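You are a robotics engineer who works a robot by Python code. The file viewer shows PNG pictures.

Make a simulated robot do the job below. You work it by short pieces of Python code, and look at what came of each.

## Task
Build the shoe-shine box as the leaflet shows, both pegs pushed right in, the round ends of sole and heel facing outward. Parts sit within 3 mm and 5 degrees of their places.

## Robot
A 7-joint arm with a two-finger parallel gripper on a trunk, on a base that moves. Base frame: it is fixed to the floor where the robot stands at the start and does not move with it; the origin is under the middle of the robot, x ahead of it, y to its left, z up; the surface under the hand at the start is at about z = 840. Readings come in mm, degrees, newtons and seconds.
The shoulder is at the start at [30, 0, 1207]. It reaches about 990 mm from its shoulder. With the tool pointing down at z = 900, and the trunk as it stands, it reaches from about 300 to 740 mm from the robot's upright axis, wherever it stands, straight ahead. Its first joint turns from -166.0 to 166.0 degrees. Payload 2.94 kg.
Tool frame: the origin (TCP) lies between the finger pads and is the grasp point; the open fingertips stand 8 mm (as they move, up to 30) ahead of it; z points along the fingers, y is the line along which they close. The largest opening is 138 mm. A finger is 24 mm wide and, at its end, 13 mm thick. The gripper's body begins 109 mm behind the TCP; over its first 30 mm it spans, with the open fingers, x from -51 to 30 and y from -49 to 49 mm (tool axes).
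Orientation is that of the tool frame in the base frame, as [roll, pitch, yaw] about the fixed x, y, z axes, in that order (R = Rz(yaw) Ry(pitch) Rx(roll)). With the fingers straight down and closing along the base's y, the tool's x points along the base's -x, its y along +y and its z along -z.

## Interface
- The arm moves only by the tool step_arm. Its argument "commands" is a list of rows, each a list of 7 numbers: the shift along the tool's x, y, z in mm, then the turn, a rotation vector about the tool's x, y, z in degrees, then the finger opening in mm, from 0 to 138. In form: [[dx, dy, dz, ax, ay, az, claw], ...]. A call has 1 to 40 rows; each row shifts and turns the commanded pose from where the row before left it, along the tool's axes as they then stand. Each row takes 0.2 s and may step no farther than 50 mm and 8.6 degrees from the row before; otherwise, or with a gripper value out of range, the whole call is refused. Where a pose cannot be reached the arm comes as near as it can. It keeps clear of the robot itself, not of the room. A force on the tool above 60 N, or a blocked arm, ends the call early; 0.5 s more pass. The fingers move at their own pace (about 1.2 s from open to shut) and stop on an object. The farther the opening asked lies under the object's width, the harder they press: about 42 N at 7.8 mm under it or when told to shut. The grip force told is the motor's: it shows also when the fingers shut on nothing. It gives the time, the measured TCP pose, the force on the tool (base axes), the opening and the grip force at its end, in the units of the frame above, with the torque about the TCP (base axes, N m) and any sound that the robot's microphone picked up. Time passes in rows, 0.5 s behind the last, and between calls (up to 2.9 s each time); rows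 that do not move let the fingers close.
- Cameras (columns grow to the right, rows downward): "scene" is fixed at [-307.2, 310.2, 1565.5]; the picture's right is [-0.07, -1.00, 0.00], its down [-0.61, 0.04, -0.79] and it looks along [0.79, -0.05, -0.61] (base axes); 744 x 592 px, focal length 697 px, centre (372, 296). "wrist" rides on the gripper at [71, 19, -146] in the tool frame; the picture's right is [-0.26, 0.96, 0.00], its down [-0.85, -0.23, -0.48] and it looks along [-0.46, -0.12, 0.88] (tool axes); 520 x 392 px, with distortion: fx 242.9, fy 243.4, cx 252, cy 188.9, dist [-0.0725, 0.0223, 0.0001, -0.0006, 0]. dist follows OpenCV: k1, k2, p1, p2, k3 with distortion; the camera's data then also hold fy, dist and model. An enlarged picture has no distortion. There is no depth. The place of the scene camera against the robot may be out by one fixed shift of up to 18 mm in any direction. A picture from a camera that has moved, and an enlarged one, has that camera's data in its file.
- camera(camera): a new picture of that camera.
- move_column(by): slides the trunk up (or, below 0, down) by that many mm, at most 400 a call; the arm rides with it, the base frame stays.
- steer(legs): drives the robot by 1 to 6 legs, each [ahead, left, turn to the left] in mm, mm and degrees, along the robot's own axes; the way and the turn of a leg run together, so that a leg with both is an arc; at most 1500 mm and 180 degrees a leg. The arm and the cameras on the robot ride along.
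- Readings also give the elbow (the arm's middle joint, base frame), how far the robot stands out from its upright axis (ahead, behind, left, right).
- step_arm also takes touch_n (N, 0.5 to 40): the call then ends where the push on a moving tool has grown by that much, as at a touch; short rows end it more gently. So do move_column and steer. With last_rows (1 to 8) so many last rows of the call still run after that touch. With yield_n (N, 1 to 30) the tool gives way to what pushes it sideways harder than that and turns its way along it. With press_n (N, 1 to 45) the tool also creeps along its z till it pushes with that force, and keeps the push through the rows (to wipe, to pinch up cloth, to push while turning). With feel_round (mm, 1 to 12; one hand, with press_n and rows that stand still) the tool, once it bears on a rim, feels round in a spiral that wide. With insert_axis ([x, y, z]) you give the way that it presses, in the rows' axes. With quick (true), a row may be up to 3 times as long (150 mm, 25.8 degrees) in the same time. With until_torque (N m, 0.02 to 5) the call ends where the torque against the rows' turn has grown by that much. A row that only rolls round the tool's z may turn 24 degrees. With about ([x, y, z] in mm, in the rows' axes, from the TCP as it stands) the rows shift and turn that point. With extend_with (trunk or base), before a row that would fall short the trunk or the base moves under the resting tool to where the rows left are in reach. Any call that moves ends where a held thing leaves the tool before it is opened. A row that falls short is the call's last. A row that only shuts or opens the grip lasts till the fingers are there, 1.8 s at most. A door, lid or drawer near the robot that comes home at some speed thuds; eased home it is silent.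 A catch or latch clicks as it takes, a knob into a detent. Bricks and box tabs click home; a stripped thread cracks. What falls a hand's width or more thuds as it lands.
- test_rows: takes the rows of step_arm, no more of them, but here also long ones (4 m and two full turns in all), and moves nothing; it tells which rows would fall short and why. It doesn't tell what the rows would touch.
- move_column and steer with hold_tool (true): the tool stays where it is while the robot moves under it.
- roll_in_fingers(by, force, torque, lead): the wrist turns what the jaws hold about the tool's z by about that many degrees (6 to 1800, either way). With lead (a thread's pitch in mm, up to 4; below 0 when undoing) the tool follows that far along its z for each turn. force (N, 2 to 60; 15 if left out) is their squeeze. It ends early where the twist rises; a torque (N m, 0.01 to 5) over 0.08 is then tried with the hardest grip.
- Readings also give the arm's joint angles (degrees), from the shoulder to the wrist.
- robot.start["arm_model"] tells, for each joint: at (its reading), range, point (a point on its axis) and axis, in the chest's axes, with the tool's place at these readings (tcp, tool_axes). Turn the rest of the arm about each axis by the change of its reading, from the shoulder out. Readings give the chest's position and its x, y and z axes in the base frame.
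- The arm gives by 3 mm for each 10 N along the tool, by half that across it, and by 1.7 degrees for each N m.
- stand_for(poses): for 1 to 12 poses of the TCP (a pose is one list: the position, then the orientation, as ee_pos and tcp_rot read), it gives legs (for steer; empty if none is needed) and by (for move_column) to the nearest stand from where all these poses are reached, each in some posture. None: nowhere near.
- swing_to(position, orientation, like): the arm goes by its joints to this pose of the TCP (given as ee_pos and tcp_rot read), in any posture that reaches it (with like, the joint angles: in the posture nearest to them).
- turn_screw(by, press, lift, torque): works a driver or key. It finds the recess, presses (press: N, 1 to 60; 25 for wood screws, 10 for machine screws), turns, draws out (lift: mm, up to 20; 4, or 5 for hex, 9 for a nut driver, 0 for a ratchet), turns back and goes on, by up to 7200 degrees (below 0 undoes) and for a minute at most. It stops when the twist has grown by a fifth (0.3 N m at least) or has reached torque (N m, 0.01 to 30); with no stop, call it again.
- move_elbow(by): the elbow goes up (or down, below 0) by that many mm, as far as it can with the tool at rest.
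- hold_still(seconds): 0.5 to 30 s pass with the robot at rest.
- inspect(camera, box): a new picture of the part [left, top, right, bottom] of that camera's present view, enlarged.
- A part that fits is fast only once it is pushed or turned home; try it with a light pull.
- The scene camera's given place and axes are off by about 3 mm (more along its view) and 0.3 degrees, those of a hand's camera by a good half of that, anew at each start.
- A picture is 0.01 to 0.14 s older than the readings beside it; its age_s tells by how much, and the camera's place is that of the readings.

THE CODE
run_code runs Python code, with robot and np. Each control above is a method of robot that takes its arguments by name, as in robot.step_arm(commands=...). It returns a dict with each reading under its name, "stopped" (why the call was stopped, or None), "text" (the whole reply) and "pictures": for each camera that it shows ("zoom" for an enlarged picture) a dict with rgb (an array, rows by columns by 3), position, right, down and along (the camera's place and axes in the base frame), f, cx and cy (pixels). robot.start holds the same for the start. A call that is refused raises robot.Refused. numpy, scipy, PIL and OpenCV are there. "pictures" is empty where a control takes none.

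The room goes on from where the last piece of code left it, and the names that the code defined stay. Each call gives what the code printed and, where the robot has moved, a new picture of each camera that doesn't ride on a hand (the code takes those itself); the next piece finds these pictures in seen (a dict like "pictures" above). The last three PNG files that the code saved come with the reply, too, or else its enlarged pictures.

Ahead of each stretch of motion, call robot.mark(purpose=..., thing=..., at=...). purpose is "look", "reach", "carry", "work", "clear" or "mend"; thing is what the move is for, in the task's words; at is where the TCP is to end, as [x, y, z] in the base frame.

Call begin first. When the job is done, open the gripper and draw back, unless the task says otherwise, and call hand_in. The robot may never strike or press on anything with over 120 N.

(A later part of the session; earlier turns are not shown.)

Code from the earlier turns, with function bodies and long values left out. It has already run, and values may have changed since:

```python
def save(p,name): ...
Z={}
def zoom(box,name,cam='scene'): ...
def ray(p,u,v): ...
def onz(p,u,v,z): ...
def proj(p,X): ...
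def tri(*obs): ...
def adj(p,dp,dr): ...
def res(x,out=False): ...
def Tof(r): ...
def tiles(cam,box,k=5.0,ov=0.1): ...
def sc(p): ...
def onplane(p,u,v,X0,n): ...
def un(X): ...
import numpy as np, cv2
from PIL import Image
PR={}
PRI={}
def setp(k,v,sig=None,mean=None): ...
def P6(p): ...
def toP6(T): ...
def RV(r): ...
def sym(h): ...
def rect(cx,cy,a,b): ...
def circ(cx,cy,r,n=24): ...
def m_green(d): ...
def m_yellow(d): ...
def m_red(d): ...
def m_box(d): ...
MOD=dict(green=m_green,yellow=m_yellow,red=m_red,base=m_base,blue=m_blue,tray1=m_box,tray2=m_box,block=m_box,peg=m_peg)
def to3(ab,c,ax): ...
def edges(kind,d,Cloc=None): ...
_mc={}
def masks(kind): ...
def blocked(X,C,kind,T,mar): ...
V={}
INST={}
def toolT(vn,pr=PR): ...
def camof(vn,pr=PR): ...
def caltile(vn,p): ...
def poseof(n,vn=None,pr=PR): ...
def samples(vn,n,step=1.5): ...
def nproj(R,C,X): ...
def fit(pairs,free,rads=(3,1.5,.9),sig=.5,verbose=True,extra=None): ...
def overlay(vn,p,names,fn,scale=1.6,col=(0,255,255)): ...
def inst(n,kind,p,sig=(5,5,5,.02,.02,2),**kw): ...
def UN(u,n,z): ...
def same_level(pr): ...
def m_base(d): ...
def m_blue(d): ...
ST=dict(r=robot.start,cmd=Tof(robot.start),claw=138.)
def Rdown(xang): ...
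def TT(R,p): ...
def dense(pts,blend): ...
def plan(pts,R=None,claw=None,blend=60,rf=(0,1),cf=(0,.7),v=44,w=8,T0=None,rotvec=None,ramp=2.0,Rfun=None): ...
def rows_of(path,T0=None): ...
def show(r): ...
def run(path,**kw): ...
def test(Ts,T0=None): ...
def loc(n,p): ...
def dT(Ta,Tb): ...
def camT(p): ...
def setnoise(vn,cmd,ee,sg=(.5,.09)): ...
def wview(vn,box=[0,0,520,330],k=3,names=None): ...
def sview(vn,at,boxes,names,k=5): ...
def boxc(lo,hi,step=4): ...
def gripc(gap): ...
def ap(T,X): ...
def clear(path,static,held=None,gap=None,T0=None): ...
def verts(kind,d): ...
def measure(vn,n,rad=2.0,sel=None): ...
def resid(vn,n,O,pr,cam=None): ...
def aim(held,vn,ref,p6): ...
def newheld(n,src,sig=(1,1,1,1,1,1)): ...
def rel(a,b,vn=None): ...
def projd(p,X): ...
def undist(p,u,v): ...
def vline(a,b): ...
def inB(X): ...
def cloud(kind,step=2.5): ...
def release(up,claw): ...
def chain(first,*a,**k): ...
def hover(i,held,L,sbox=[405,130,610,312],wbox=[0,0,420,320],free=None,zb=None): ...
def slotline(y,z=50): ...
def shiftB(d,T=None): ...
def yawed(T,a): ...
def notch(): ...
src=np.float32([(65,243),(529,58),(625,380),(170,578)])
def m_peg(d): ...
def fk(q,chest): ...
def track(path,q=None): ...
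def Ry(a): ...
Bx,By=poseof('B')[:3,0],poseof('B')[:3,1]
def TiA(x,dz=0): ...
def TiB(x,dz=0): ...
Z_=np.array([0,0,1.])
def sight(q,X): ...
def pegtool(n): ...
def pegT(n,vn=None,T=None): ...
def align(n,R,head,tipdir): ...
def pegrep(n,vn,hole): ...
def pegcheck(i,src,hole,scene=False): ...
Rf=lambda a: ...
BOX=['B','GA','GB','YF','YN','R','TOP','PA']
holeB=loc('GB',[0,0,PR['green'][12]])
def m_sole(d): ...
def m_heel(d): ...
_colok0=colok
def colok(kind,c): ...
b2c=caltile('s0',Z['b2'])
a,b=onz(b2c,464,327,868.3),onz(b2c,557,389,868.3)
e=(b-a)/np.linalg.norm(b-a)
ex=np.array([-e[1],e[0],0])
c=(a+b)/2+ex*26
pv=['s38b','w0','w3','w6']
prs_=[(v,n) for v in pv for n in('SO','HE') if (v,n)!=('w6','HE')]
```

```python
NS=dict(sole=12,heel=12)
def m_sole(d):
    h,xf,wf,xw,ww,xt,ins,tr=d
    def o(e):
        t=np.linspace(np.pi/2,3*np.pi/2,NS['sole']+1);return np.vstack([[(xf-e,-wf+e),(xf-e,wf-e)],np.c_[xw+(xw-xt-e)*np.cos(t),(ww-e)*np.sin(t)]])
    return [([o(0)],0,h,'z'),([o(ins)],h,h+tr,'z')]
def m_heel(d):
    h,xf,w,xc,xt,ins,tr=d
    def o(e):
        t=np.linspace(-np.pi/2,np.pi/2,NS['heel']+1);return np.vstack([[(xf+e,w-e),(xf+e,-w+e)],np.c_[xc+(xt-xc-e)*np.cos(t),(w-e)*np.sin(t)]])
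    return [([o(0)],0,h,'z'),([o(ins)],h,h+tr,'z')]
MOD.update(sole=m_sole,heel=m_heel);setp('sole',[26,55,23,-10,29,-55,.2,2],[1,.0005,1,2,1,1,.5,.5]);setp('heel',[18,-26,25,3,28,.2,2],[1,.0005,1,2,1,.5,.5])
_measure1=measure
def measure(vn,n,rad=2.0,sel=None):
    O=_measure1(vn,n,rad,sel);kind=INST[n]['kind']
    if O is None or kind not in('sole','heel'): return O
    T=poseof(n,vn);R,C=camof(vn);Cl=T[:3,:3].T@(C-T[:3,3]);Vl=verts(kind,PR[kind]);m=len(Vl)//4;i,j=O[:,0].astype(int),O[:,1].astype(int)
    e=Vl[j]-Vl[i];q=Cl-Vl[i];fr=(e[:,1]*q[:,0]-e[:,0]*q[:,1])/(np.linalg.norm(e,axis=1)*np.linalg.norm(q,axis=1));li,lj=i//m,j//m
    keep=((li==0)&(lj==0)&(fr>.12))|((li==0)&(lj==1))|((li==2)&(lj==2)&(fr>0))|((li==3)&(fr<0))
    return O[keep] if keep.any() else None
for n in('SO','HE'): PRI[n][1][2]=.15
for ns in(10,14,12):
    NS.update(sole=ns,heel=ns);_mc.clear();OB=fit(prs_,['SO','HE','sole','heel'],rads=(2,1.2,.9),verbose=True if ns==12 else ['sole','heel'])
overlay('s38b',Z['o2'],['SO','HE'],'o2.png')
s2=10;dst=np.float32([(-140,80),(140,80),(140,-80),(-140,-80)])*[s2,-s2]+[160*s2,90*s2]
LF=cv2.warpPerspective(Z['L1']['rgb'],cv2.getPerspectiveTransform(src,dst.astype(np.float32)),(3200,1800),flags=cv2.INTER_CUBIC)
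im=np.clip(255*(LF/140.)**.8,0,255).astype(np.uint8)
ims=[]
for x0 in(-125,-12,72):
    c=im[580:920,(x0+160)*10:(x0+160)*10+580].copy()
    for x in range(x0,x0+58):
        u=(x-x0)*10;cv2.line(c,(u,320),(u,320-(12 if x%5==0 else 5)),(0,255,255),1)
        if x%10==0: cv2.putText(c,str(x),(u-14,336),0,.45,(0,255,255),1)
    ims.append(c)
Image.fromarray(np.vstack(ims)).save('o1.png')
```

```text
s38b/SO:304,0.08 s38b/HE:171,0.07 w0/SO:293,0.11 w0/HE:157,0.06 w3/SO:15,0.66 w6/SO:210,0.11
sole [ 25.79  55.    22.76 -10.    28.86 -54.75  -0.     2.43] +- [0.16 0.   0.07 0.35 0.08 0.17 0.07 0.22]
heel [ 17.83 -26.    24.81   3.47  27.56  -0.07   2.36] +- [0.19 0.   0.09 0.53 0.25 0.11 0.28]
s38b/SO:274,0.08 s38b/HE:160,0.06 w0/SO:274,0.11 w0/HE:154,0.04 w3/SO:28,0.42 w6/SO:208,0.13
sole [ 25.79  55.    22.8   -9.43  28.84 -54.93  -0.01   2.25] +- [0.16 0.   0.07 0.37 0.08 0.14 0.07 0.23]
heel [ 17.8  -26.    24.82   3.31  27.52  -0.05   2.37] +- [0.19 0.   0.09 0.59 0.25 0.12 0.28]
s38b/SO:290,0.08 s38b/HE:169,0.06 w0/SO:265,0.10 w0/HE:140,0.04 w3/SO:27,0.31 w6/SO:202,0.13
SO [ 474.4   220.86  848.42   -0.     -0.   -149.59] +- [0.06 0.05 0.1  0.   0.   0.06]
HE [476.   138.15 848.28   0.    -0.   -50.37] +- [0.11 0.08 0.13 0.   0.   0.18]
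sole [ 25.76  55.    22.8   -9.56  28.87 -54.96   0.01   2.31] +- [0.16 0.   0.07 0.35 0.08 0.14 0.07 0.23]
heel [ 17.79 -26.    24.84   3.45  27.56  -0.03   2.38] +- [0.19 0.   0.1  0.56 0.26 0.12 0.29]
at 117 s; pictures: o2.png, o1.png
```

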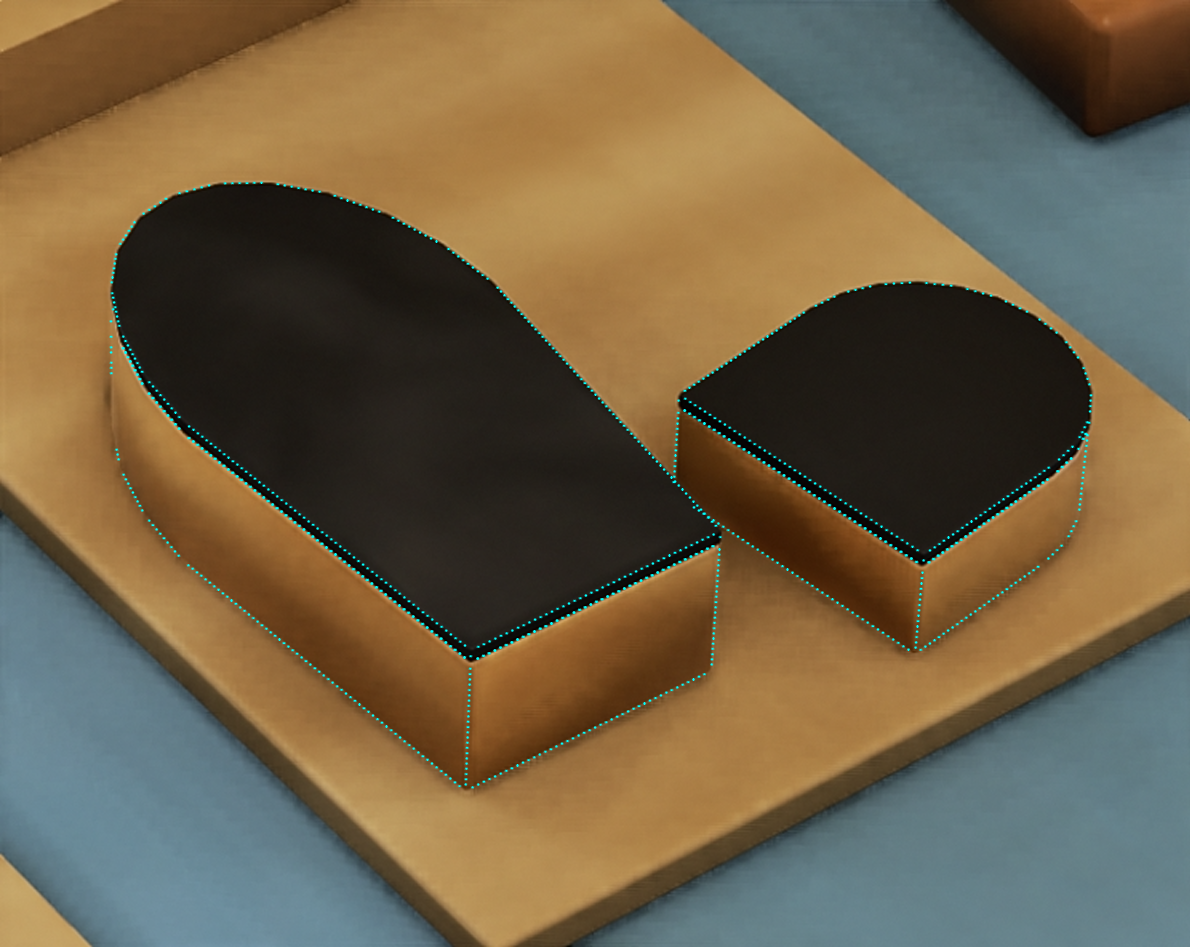

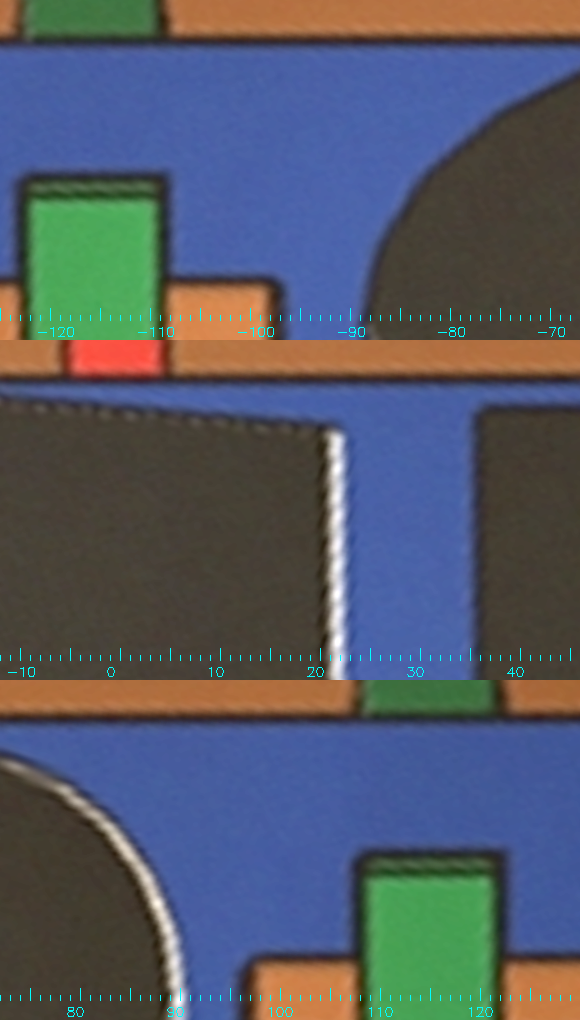

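```python
BOX=['B','GA','GB','YF','YN','R','TOP','PA','PB']
ST['cmd'][:3,3]+=[.6,-.2,0]
p0=ST['cmd'][:3,3].copy();Rg=Rdown(PR['SO'][5]);pg=loc('SO',[-9.5,0,34])+Rg[:,1]*.9+[-.5,0,0];tz=ST['cmd'][:3,2].copy()
ST['claw']=32.
path=plan([p0-tz*42+Bx*4,loc('B',[95,-135,185]),pg+Z_*125,pg],Rg,claw=76,cf=(.25,1),blend=[24,90,55],rf=(.09,.86),ramp=3.5,v=42);ST['claw']=0.
clear(path,BOX+['DOOR','HAN','SO','HE','BLK']);t_=robot.test_rows(commands=rows_of(path))['text'];Q=track(path);print(t_,Q[-1],np.abs(np.diff(Q,axis=0)).max(0))
```

```text
clear 3 13 27 29 45 50 56 56 55 55 55 99 99 99 99 99 99 28 8 8 8
every row is in reach [-44.46  47.8   -1.4   97.42   1.81  34.8   11.63] [ 6.2   6.18  1.16 11.59  4.72  4.51  6.56]
at 117 s; pictures: scene
```

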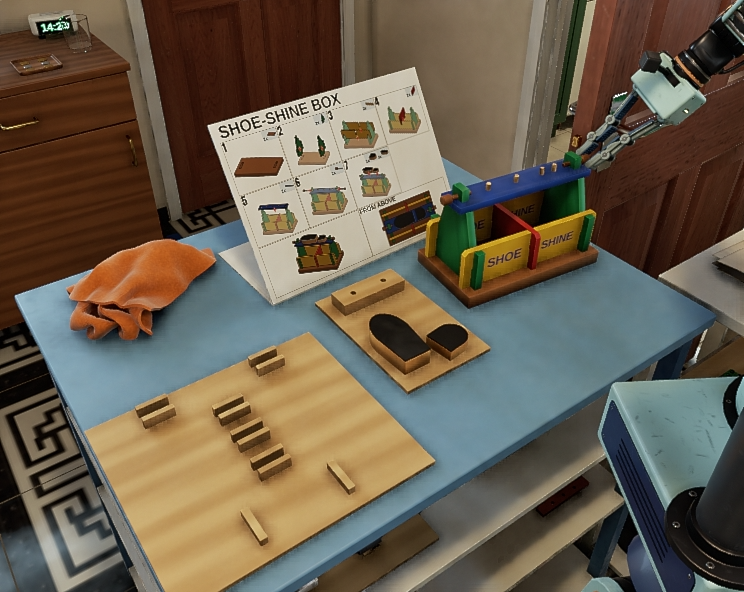

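```python
robot.mark(purpose='clear',thing='second peg',at=p0.round(1).tolist())
r=run([(ST['cmd'].copy(),32.)])
robot.mark(purpose='reach',thing='sole',at=pg.round(1).tolist())
r=run(path)
L=BOX+['SO','HE']
wview('w39',[20,30,400,320],4,L);sview('s39','w39',[[355,300,475,385],[410,140,610,312]],L,6)
OB=fit([('w39',n) for n in ['SO','HE','B','YN','GA']],['n_w39'],rads=(3,2,1.2,.9))
print('actual-cmd',dT(toolT('w39'),ST['cmd']),'SO in tool',toP6(np.linalg.inv(toolT('w39'))@poseof('SO')))
overlay('w39',V['w39']['full'],L,'o1.png',2);None
```

```text
{'stopped': None, 'time_s': 117.9, 'ee_pos': [760.6, -147.2, 1022.4], 'tcp_rot': [151.5, -27.5, 128.2], 'contact_force': [-0.3, -0.6, -0.2], 'mean force': [-0.03, -0.06, 0.15], 'torque': [0.04, -0.01, 0.01], 'finger_gap': 32.2, 'grip_force': 0.2, 'joint angles': [12.1, 58.1, -9.1, 60.1, 48.5, 74.3, 22.7], "joints allow a turn about the tool's z of": [150.0, -230.0], 'trunk travel left (down, up)': [-427.0, 27.0], 'robot x, y, heading': [77.2, -129.6, 0.1], 'chest position': [75.9, -129.2, 1205.8]}
  off aim [-0.59  0.19 -1.41] [0.12 0.01 0.01]
{'stopped': None, 'time_s': 122.6, 'ee_pos': [480.9, 228.3, 883.6], 'tcp_rot': [179.8, -0.4, -149.5], 'contact_force': [-0.3, 0.9, -0.2], 'torque': [-0.01, -0.02, 0.03], 'finger_gap': 76.3, 'grip_force': 0.0, 'joint angles': [-43.9, 47.9, -0.7, 97.1, 1.4, 35.3, 11.8], "joints allow a turn about the tool's z of": [200.0, -230.0], 'trunk travel left (down, up)': [-427.0, 27.0], 'robot x, y, heading': [77.2, -129.6, 0.1], 'chest position': [75.9, -129.2, 1205.6]}
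  off aim [-0.74  1.86  1.18] [-0.03  0.45  0.09]
w39/SO:182,0.09 w39/HE:142,0.11 w39/B:46,0.05 w39/YN:129,0.08 w39/GA:75,0.13
n_w39 [ 1.16 -0.36  1.65  0.   -0.08  0.12] +- [0.06 0.05 0.14 0.06 0.05 0.02]
actual-cmd [-0.79  1.22  0.38 -0.03  0.44  0.21] SO in tool [   8.78   -2.69   34.43 -179.8    -0.39    0.21]
at 123 s; pictures: scene, w.png, o1.png
```

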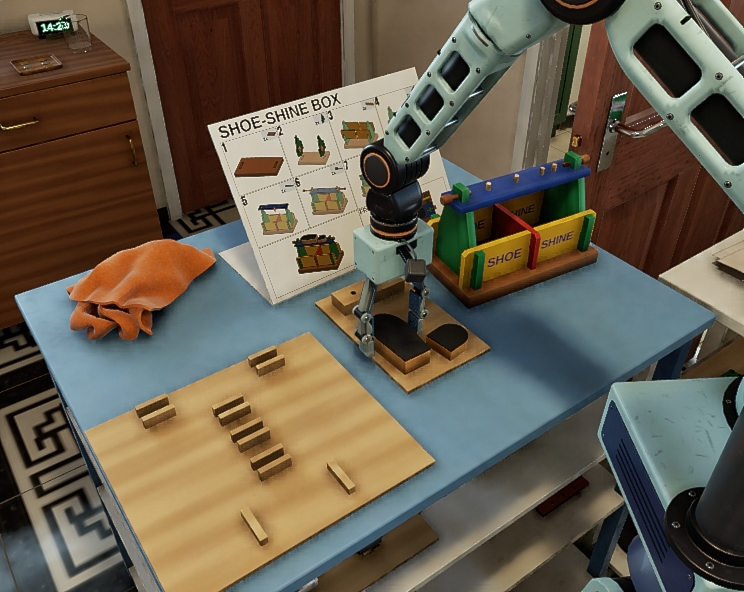

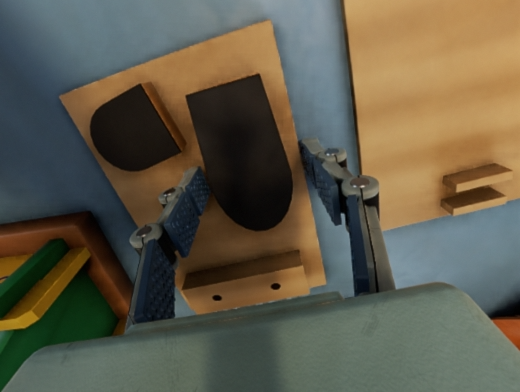

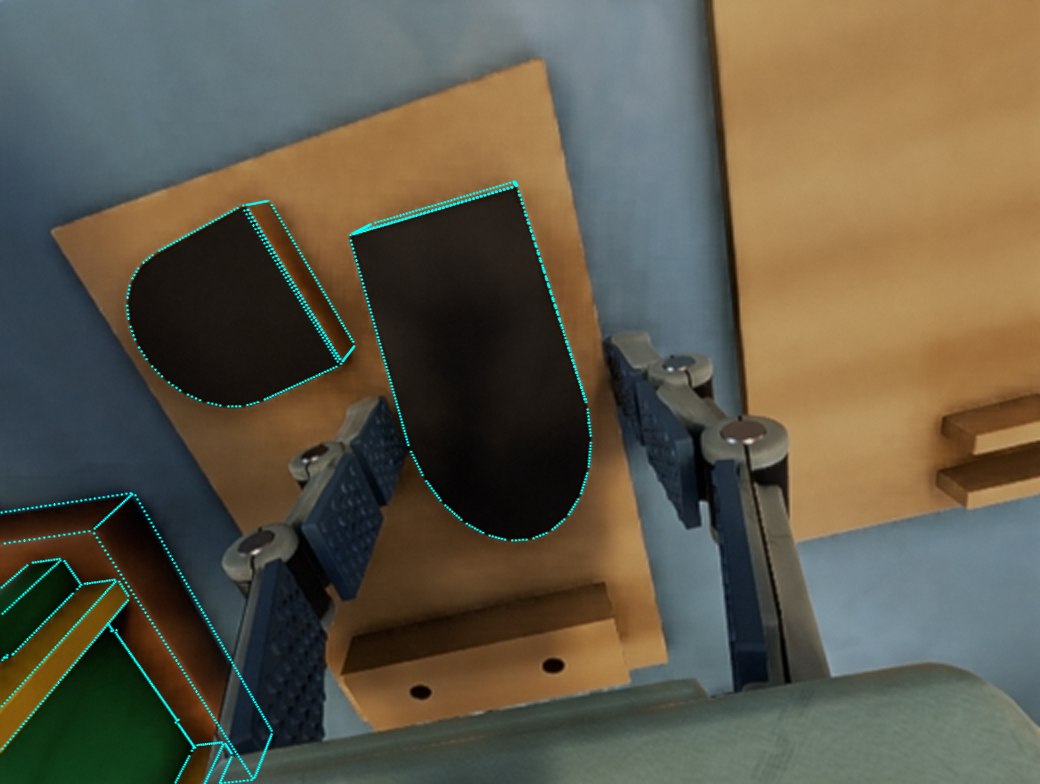

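```python
T=ST['cmd']@P6([0,-1.4,.4,0,0,0])
r=run([(T,0.),(T,0.)])
inst('HS','sole',[9,-.9,34,180,-.3,0],(2,2,2,.5,.5,2),parent='tool')
L=BOX+['HS','HE']
wview('w40',[20,30,400,320],4,L);sview('s40','w40',[[355,300,475,385]],L,6)
OB=fit([('w40',n) for n in ['HS','HE','B','YN','GA']]+[('s40','HS')],['n_w40','HS'],rads=(3,2,1.2,.9))
OB=fit([('s39',n) for n in['TOP','PA','PB']],['PB','PA'],rads=(1.2,.9))
TS=poseof('TOP')@P6([-33,0,0,0,0,0])@np.linalg.inv(P6(PR['HS']));p0=ST['cmd'][:3,3].copy()
path=plan([p0+Z_*150,loc('B',[-190,-75,222]),TS[:3,3]+Z_*52,TS[:3,3]+Z_*21],TS[:3,:3],blend=[90,60,26],rf=(.1,.9),ramp=3,v=40)
path+=[(shiftB([0,0,-h],path[-1][0]),0.) for h in(3,4.5)]
clear(path,BOX+['DOOR','HAN','HE','BLK'],'HS',58);print(robot.test_rows(commands=rows_of(path))['text'],track(path)[-1])
```

```text
{'stopped': None, 'time_s': 123.6, 'ee_pos': [482.5, 226.4, 883.1], 'tcp_rot': [180.0, 0.0, -149.5], 'contact_force': [0.4, -0.3, -0.7], 'torque': [0.0, -0.03, 0.02], 'finger_gap': 57.7, 'grip_force': 40.7, 'joint angles': [-44.0, 47.8, -0.9, 97.4, 1.2, 34.8, 11.9], "joints allow a turn about the tool's z of": [200.0, -230.0], 'trunk travel left (down, up)': [-427.0, 27.0], 'robot x, y, heading': [77.2, -129.6, 0.1], 'chest position': [76.0, -129.2, 1205.6]}
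  off aim [0.15 1.16 1.08] [0.   0.   0.09]
w40/HS:181,0.07 w40/HE:142,0.06 w40/B:51,0.03 w40/YN:128,0.08 w40/GA:80,0.13 s40/HS:246,0.05
n_w40 [-0.35 -0.59  0.58 -0.01 -0.06  0.1 ] +- [0.11 0.06 0.18 0.06 0.05 0.03]
HS [  8.83  -0.99  34.34 180.11  -0.05  -0.12] +- [0.08 0.09 0.15 0.18 0.12 0.09]
s39/TOP:382,0.09 s39/PA:112,0.06 s39/PB:95,0.07
PB [141.72   0.29 141.35  -0.    90.85   0.3 ] +- [0.46 0.4  0.29 0.   0.31 0.37]
PA [-142.17   -0.28  140.86   -0.    -91.57   -0.4 ] +- [0.31 0.41 0.29 0.   0.44 0.42]
clear 16/15 19/15 44/38 99/99 99/99 99/99 99/99 99/99 99/99 51/57 38/43 35/32 35/31 43/32 43/29 31/16 25/10 22/7 20/5
every row is in reach [ -7.88  43.65  14.03  72.66 -10.74  65.13 -92.09]
at 124 s; pictures: scene, w.png
```

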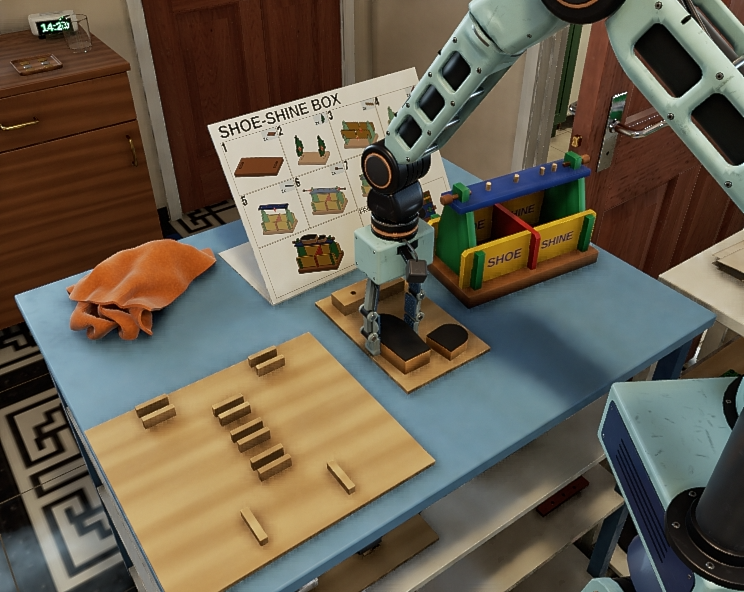

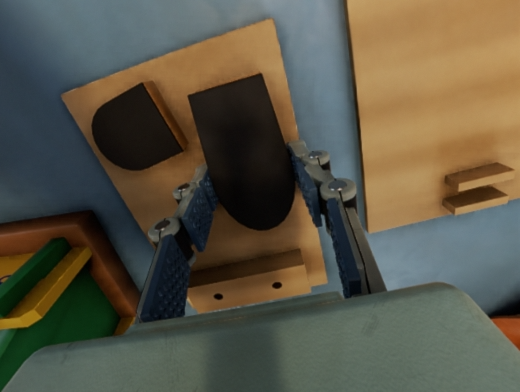

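```python
robot.mark(purpose='carry',thing='sole',at=TS[:3,3].round(1).tolist())
r=run(path)
newheld('H41','HS',(.5,.5,.5,.7,1.5,.7));hover(41,'H41',BOX,wbox=[60,0,420,310],free=['TOP','GA','GB','YN','YF','R'],zb=[435,135,565,238]);print('in TOP',rel('TOP','H41','w41'))
```

```text
{'stopped': None, 'time_s': 127.7, 'ee_pos': [682.0, 37.0, 1052.6], 'tcp_rot': [179.9, -0.1, -65.2], 'contact_force': [-0.4, -0.4, -0.3], 'torque': [-0.04, -0.01, 0.02], 'finger_gap': 57.7, 'grip_force': 41.7, 'joint angles': [-8.2, 43.5, 13.4, 72.8, -10.2, 65.0, -92.4], "joints allow a turn about the tool's z of": [300.0, -100.0], 'trunk travel left (down, up)': [-427.0, 27.0], 'robot x, y, heading': [77.2, -129.6, 0.1], 'chest position': [75.1, -128.9, 1205.9]}
  off aim [-0.08 -0.58 -0.75] [ 0.02 -0.09 -0.02]
w41/H41:170,0.08 w41/B:94,0.10 w41/GA:116,0.18 w41/GB:20,0.02 w41/YF:67,0.04 w41/YN:90,0.03 w41/R:90,0.11 w41/TOP:121,0.07 w41/PA:60,0.08 s41/H41:220,0.05 s41/B:46,0.04 s41/GA:401,0.13 s41/GB:322,0.12 s41/YF:187,0.10 s41/YN:416,0.12 s41/R:222,0.09 s41/TOP:265,0.05 s41/PA:104,0.06 s41/PB:91,0.08
H41 [  8.77  -1.07  34.59 180.28  -0.16  -0.21] +- [0.06 0.08 0.11 0.15 0.09 0.1 ]
n_w41 [-0.02 -1.06  1.51 -0.01 -0.16  0.1 ] +- [0.11 0.09 0.1  0.05 0.04 0.03]
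TOP [ -0.15  -0.18 137.06  -0.07  -0.01  -0.04] +- [0.09 0.08 0.07 0.12 0.03 0.04]
GA [-115.05    0.31    0.23   -0.01   -0.12   90.01] +- [0.11 0.14 0.08 0.05 0.07 0.06]
GB [115.11   0.55   0.09  -0.08  -0.14  89.88] +- [0.29 0.28 0.24 0.14 0.13 0.09]
YN [ -0.18 -51.43   0.35   0.16   0.04   0.08] +- [0.1  0.11 0.07 0.09 0.04 0.03]
YF [-0.14 52.8   0.38  0.22  0.02  0.09] +- [0.18 0.22 0.18 0.18 0.07 0.06]
R [ 0.38  0.72  0.43 -0.42  0.05 90.  ] +- [0.14 0.13 0.1  0.13 0.08 0.06]
actual-cmd [-0.57 -0.84  0.32 -0.01 -0.1  -0.03]
held in B [-32.72  -0.87 153.69   0.19   0.04   0.06]
in TOP [-32.57  -0.73  16.64   0.25   0.05   0.09]
at 128 s; pictures: scene, w.png, o1.png, o2.png
```

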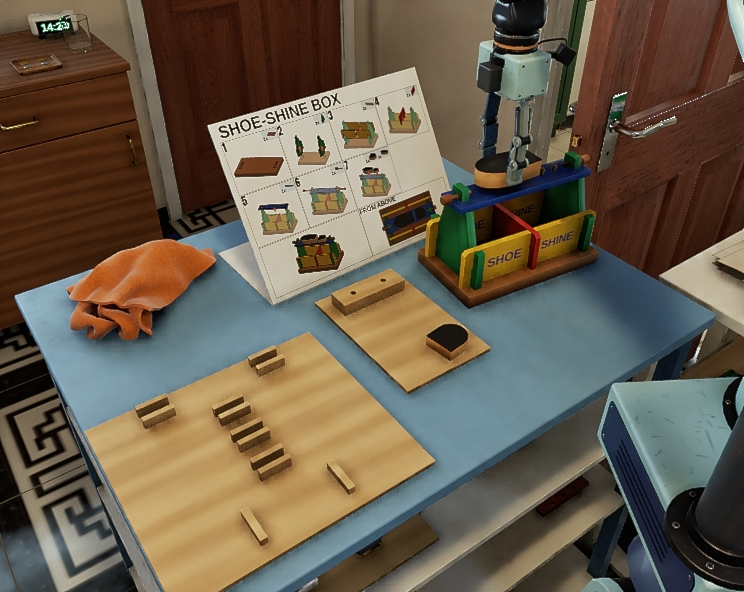

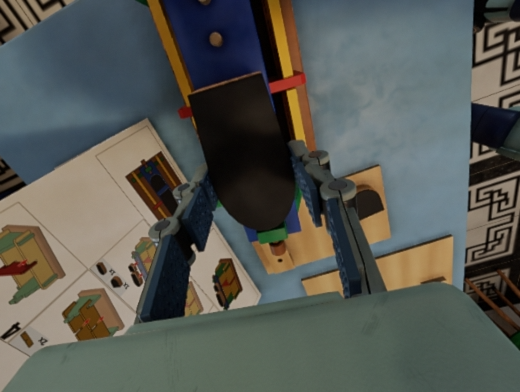

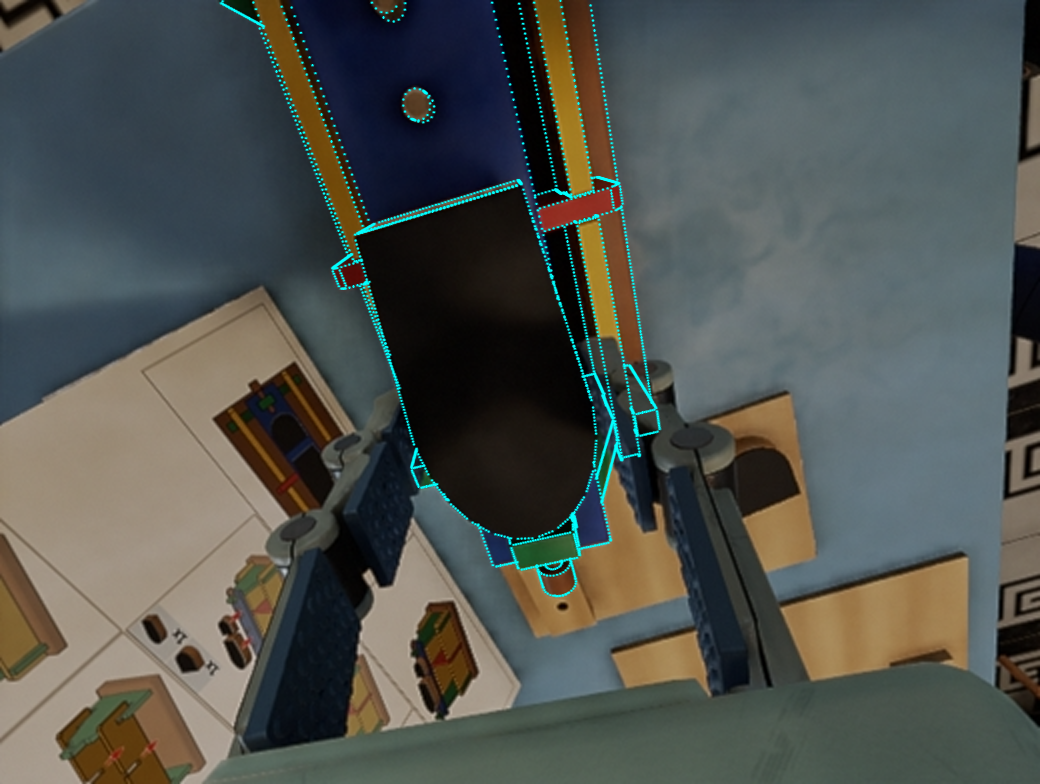

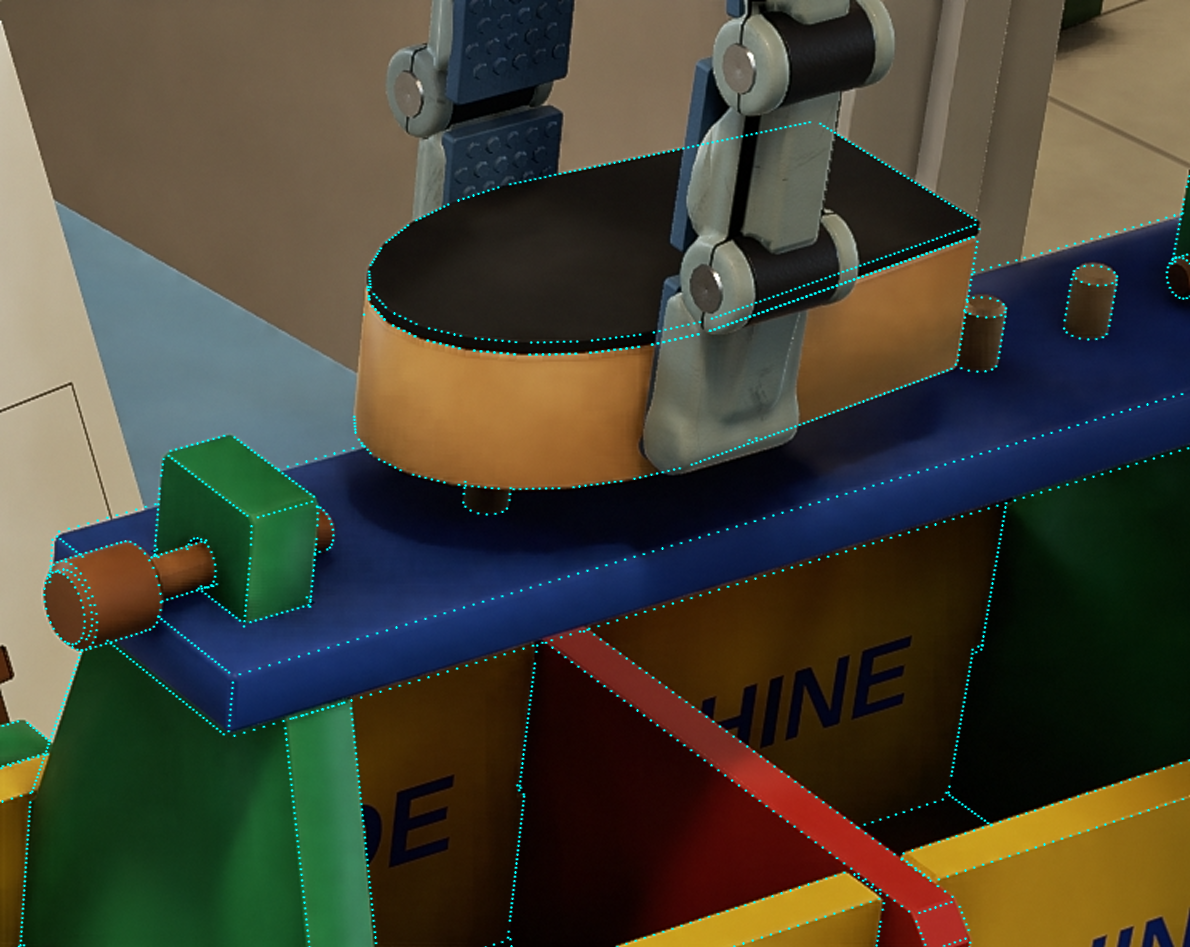

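```python
r=run([(shiftB([-.35,.7,h-16.6]),0.) for h in(14.8,13,11.5,10,8.5,6.5,4,1.8,0,-1.3,-2.3)],touch_n=8)
newheld('H42','H41',(.5,.5,.5,.7,1.5,.7));hover(42,'H42',BOX,wbox=[60,0,420,310],free=['TOP','GA','GB','YN','YF','R'],zb=[435,135,565,238]);print('in TOP',rel('TOP','H42','w42'))
```

```text
{'stopped': None, 'time_s': 130.1, 'ee_pos': [681.5, 38.8, 1037.9], 'tcp_rot': [180.0, -0.1, -65.3], 'contact_force': [-0.4, -0.5, 5.2], 'torque': [0.01, 0.0, 0.0], 'finger_gap': 57.7, 'grip_force': 41.3, 'joint angles': [-8.3, 44.5, 13.3, 73.8, -10.5, 62.8, -92.0], "joints allow a turn about the tool's z of": [300.0, -100.0], 'trunk travel left (down, up)': [-427.0, 27.0], 'robot x, y, heading': [77.2, -129.6, 0.1], 'chest position': [76.1, -129.3, 1205.3]}
  off aim [-1.07  0.61  3.45] [ 0.06 -0.18 -0.12]
w42/H42:171,0.08 w42/B:111,0.07 w42/GA:143,0.17 w42/GB:4,0.12 w42/YF:89,0.08 w42/YN:88,0.04 w42/R:99,0.11 w42/TOP:129,0.05 w42/PA:53,0.10 s42/H42:219,0.06 s42/B:45,0.04 s42/GA:403,0.13 s42/GB:327,0.13 s42/YF:173,0.09 s42/YN:417,0.13 s42/R:222,0.10 s42/TOP:258,0.06 s42/PA:104,0.08 s42/PB:90,0.09
H42 [  8.79  -1.07  34.56 180.32  -0.16  -0.2 ] +- [0.06 0.08 0.11 0.15 0.09 0.1 ]
n_w42 [-0.62 -0.74  0.33  0.01 -0.15  0.04] +- [0.11 0.09 0.09 0.05 0.04 0.03]
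TOP [ -0.12  -0.11 137.01  -0.08  -0.02  -0.03] +- [0.09 0.08 0.07 0.11 0.03 0.04]
GA [-115.04    0.33    0.19    0.     -0.09   90.01] +- [0.11 0.13 0.08 0.05 0.06 0.06]
GB [115.09   0.55   0.1   -0.08  -0.14  89.9 ] +- [0.31 0.29 0.24 0.15 0.13 0.13]
YN [ -0.14 -51.37   0.32   0.19   0.04   0.08] +- [0.1  0.11 0.07 0.09 0.04 0.03]
YF [-0.11 52.81  0.38  0.22  0.01  0.07] +- [0.15 0.22 0.19 0.18 0.08 0.05]
R [ 0.42  0.76  0.39 -0.41  0.05 89.99] +- [0.15 0.13 0.1  0.14 0.08 0.06]
actual-cmd [-0.84 -0.36  3.09  0.08 -0.26 -0.06]
held in B [-33.61  -0.11 137.59   0.4    0.05   0.01]
in TOP [-33.49  -0.02   0.59   0.48   0.07   0.05]
at 130 s; pictures: scene, w.png, o1.png, o2.png
```

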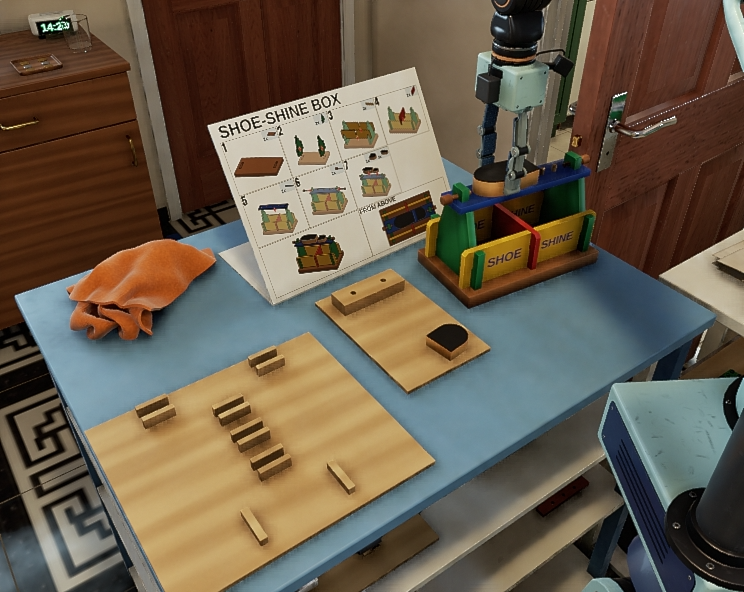

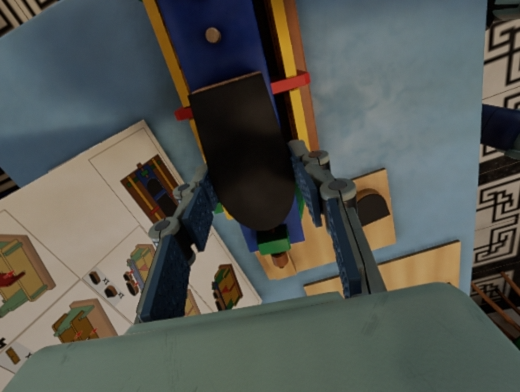

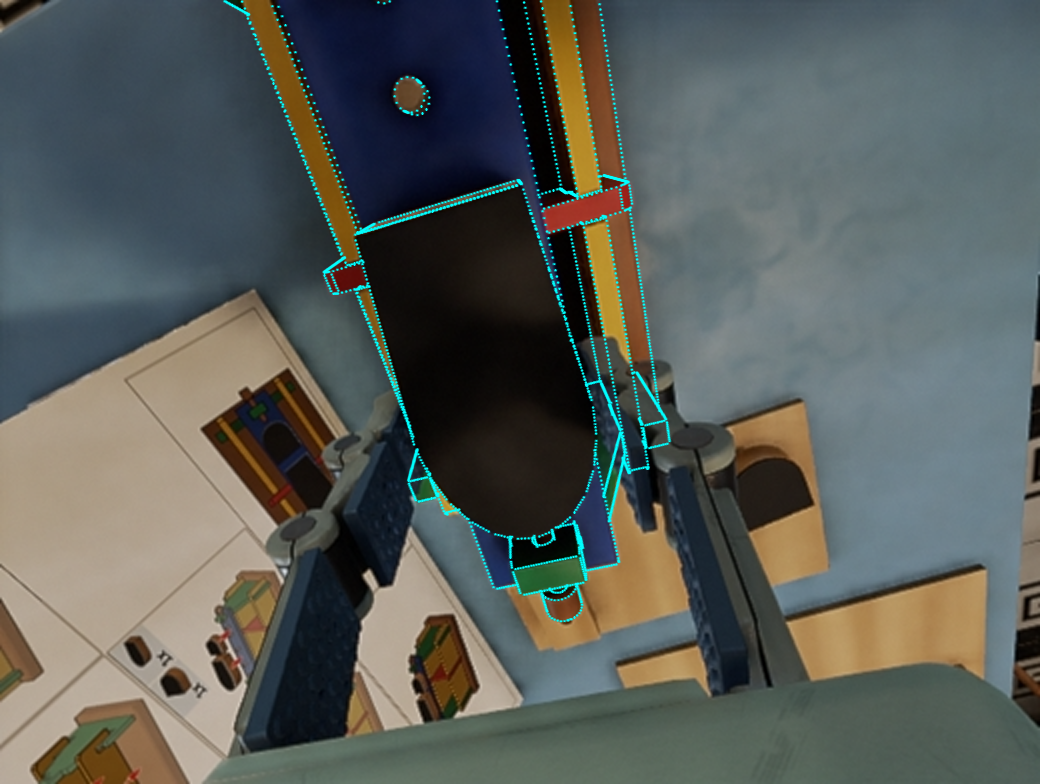

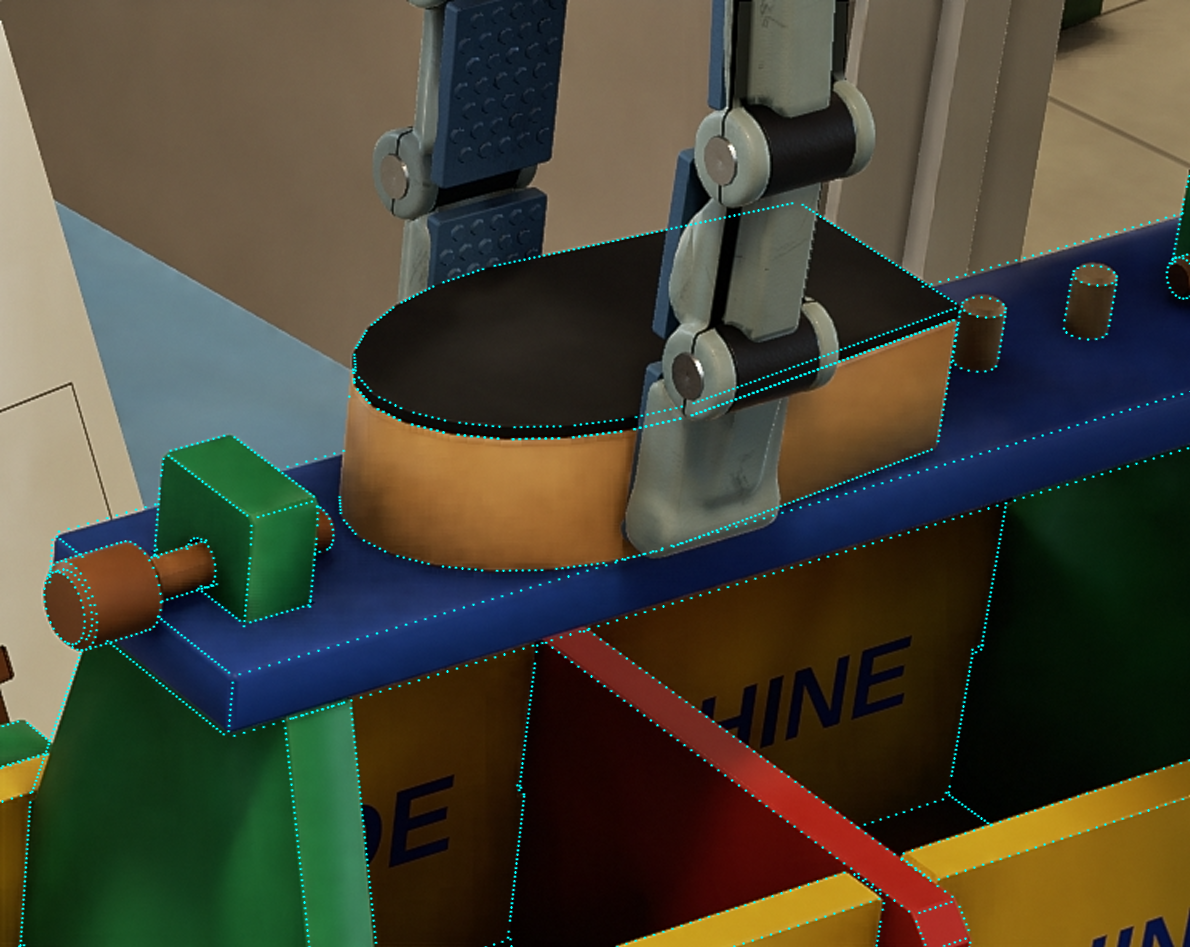

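```python
inst('SOLE','sole',rel('B','H42','w42'),(.7,.7,.7,.7,.7,.7),parent='B');BOX=BOX+['SOLE']
p0=ST['cmd'][:3,3].copy();Rg=Rdown(PR['HE'][5]);pg=loc('HE',[-7,0,33.3])+Rg[:,1]*.9+[.5,0,0]
ST['claw']=74.
path=plan([p0+Z_*52,loc('B',[-150,-115,215]),pg+Z_*125,pg],Rg,claw=70,cf=(.25,1),blend=[22,60,55],rf=(.12,.8),ramp=3.5,v=38);ST['claw']=0.
clear(path,BOX+['DOOR','HAN','HE','BLK']);t_=robot.test_rows(commands=rows_of(path))['text'];print(t_,track(path)[-1])
```

```text
clear 8 8 19 23 22 36 50 99 99 99 94 31 10 9 9
every row is in reach [-25.78  42.88  13.38 111.   -19.41  28.29 -76.72]
at 130 s; pictures: scene
```

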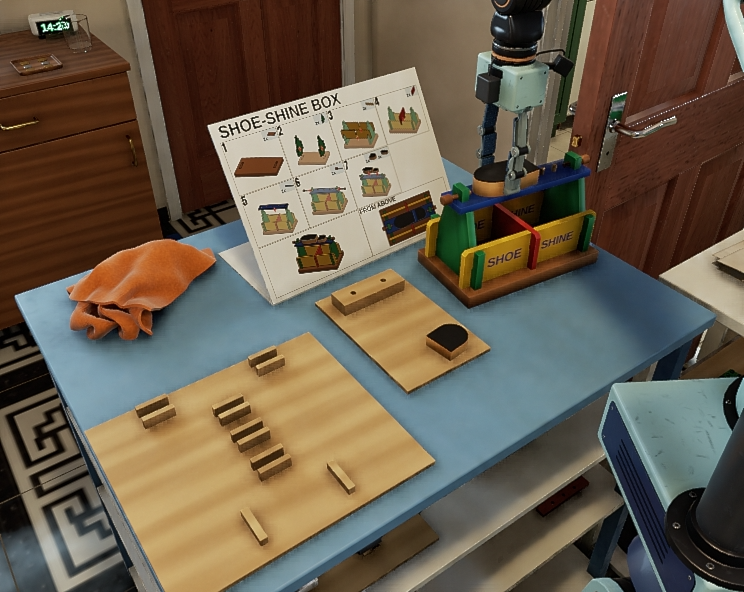

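```python
robot.mark(purpose='clear',thing='sole',at=(p0+Z_*2.5).round(1).tolist())
r=run(release([0,0,2.5],74))
path=plan([p0+Z_*64,loc('B',[-150,-115,222]),pg+Z_*125,pg],Rg,claw=70,cf=(.25,1),blend=[26,60,55],rf=(.14,.8),ramp=3.5,v=38)
robot.mark(purpose='reach',thing='heel',at=pg.round(1).tolist())
r=run(path)
L=BOX+['HE']
wview('w43',[0,0,340,260],4,L);sview('s43','w43',[[410,140,610,312]],L,6)
OB=fit([('w43',n) for n in ['HE','B','YN','GA','YF']],['n_w43'],rads=(3,2,1.2,.9))
print('actual-cmd',dT(toolT('w43'),ST['cmd']),'HE in tool',toP6(np.linalg.inv(toolT('w43'))@poseof('HE')))
overlay('w43',V['w43']['full'],L,'o1.png',2);None
```

```text
{'stopped': None, 'time_s': 130.8, 'ee_pos': [681.4, 39.1, 1036.5], 'tcp_rot': [179.6, 0.2, -65.3], 'contact_force': [-0.5, 0.5, -0.2], 'torque': [-0.01, 0.01, -0.01], 'finger_gap': 74.0, 'grip_force': 0.0, 'joint angles': [-8.3, 44.9, 13.4, 73.3, -10.4, 63.4, -92.2], "joints allow a turn about the tool's z of": [300.0, -100.0], 'trunk travel left (down, up)': [-427.0, 27.0], 'robot x, y, heading': [77.2, -129.6, 0.1], 'chest position': [76.6, -129.1, 1205.2]}
  off aim [-1.17  0.91 -0.45] [ 0.16  0.31 -0.12]
{'stopped': None, 'time_s': 134.5, 'ee_pos': [473.0, 144.9, 886.3], 'tcp_rot': [-179.0, 0.3, -50.5], 'contact_force': [1.6, 1.7, 6.6], 'torque': [0.09, -0.08, -0.01], 'finger_gap': 71.2, 'grip_force': 2.8, 'joint angles': [-24.7, 42.4, 14.6, 111.5, -20.6, 27.6, -75.7], "joints allow a turn about the tool's z of": [320.0, -130.0], 'trunk travel left (down, up)': [-427.0, 27.0], 'robot x, y, heading': [77.2, -129.6, 0.1], 'chest position': [76.3, -129.3, 1205.1]}
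  off aim [1.66 1.93 4.72] [ 0.87 -0.58 -0.13]
w43/HE:55,0.35 w43/B:5,0.39 w43/YN:89,0.15 w43/GA:6,0.04
n_w43 [ 0.71 -1.52 -2.72 -0.31  0.06  0.26] +- [0.14 0.14 0.28 0.08 0.09 0.07]
actual-cmd [ 2.32  1.25  0.54  0.52 -0.38  0.11] HE in tool [  6.25   2.45  33.8  179.37   0.16   0.1 ]
at 135 s; pictures: scene, w.png, o1.png
```

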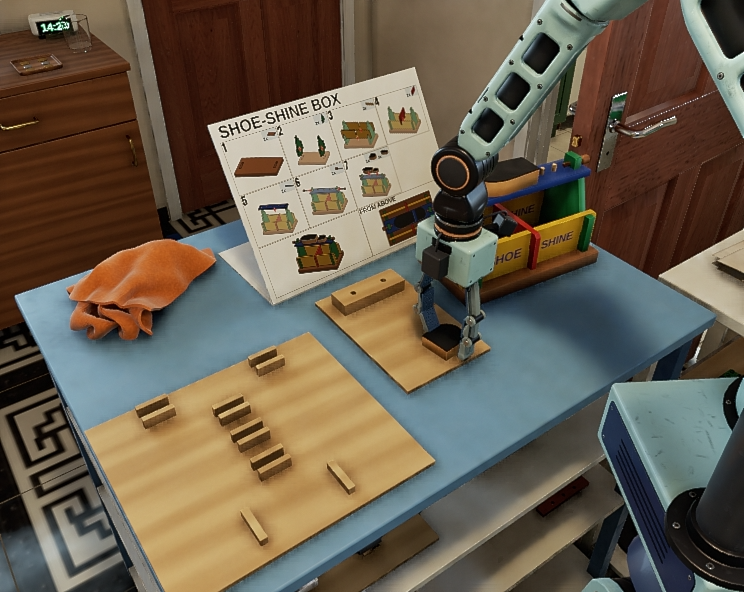

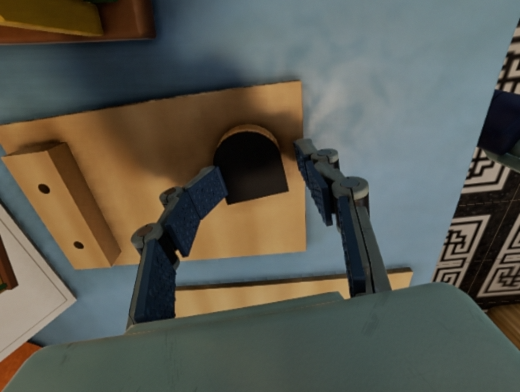

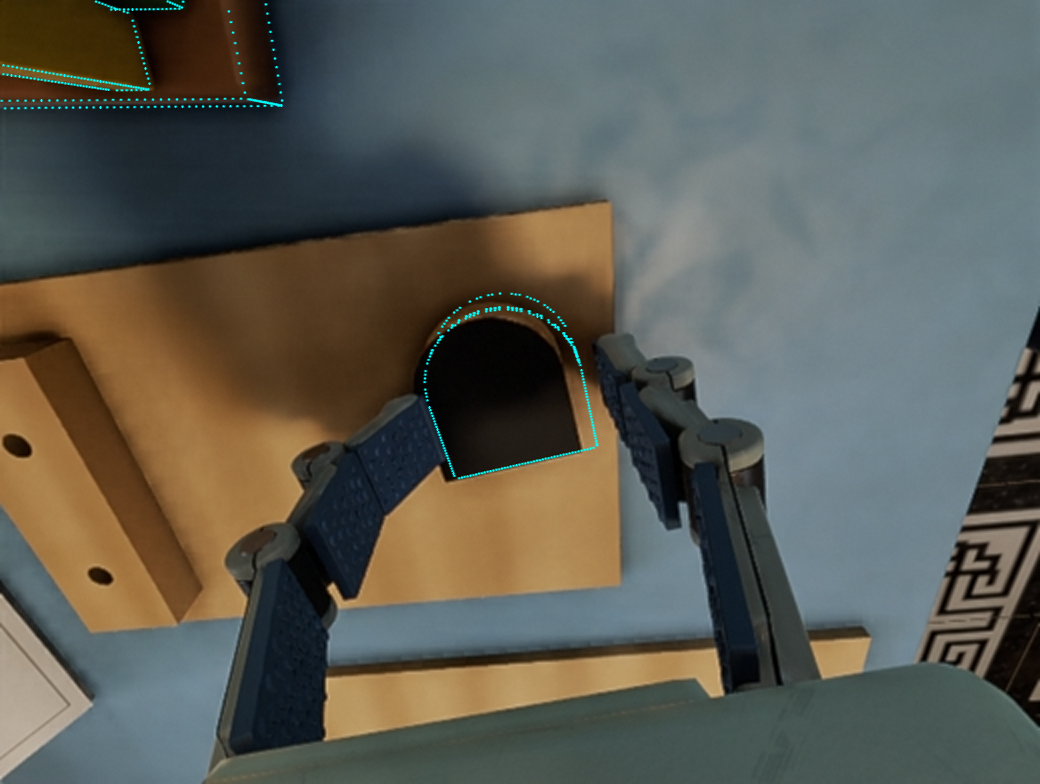

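```python
print(r['text'])
zoom([395,280,505,378],'o2');z=zoom([140,100,360,266],'o1','wrist');Image.fromarray(z['rgb']).resize((1040,784),Image.BICUBIC).save('o1.png');zoom([420,130,610,311],'o3')
print(np.array([T[:3,3]-pg for T,_ in path]).round(1))
```

```text
time_s: 134.5
ee_pos: [473.0, 144.9, 886.3]
tcp_rot: [-179.0, 0.3, -50.5]
contact_force: [1.6, 1.7, 6.6]
torque: [0.09, -0.08, -0.01]
finger_gap: 71.2
grip_force: 2.8
joint angles: [-24.7, 42.4, 14.6, 111.5, -20.6, 27.6, -75.7]
elbow: [345.3, -9.4, 1448.5]
joints allow a turn about the tool's z of: [320.0, -130.0]
trunk travel left (down, up): [-427.0, 27.0]
robot x, y, heading: [77.2, -129.6, 0.1]
stands out: [451.0, 283.0, 326.0, 283.0]
chest position: [76.3, -129.3, 1205.1]
chest axes: [[1.0, 0.0, 0.0003], [0.0, 1.0, 0.0002], [-0.0003, -0.0002, 1.0]]
[[ 211.2 -104.8  160.3]
 [ 211.2 -104.8  175.3]
 [ 210.3 -104.5  200.1]
 [ 184.   -95.8  214.9]
 [ 151.   -85.   212.4]
 [ 118.   -74.1  210. ]
 [  86.1  -61.9  204. ]
 [  57.6  -47.3  190.5]
 [  34.7  -31.1  170.1]
 [  17.2  -15.5  144.4]
 [   5.3   -4.7  113.6]
 [   0.2   -0.2   79.6]
 [   0.     0.    44.8]
 [   0.     0.    19.9]
 [   0.     0.     5. ]
 [   0.     0.     0. ]]
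at 135 s; pictures: o2.png, o1.png, o3.png
```

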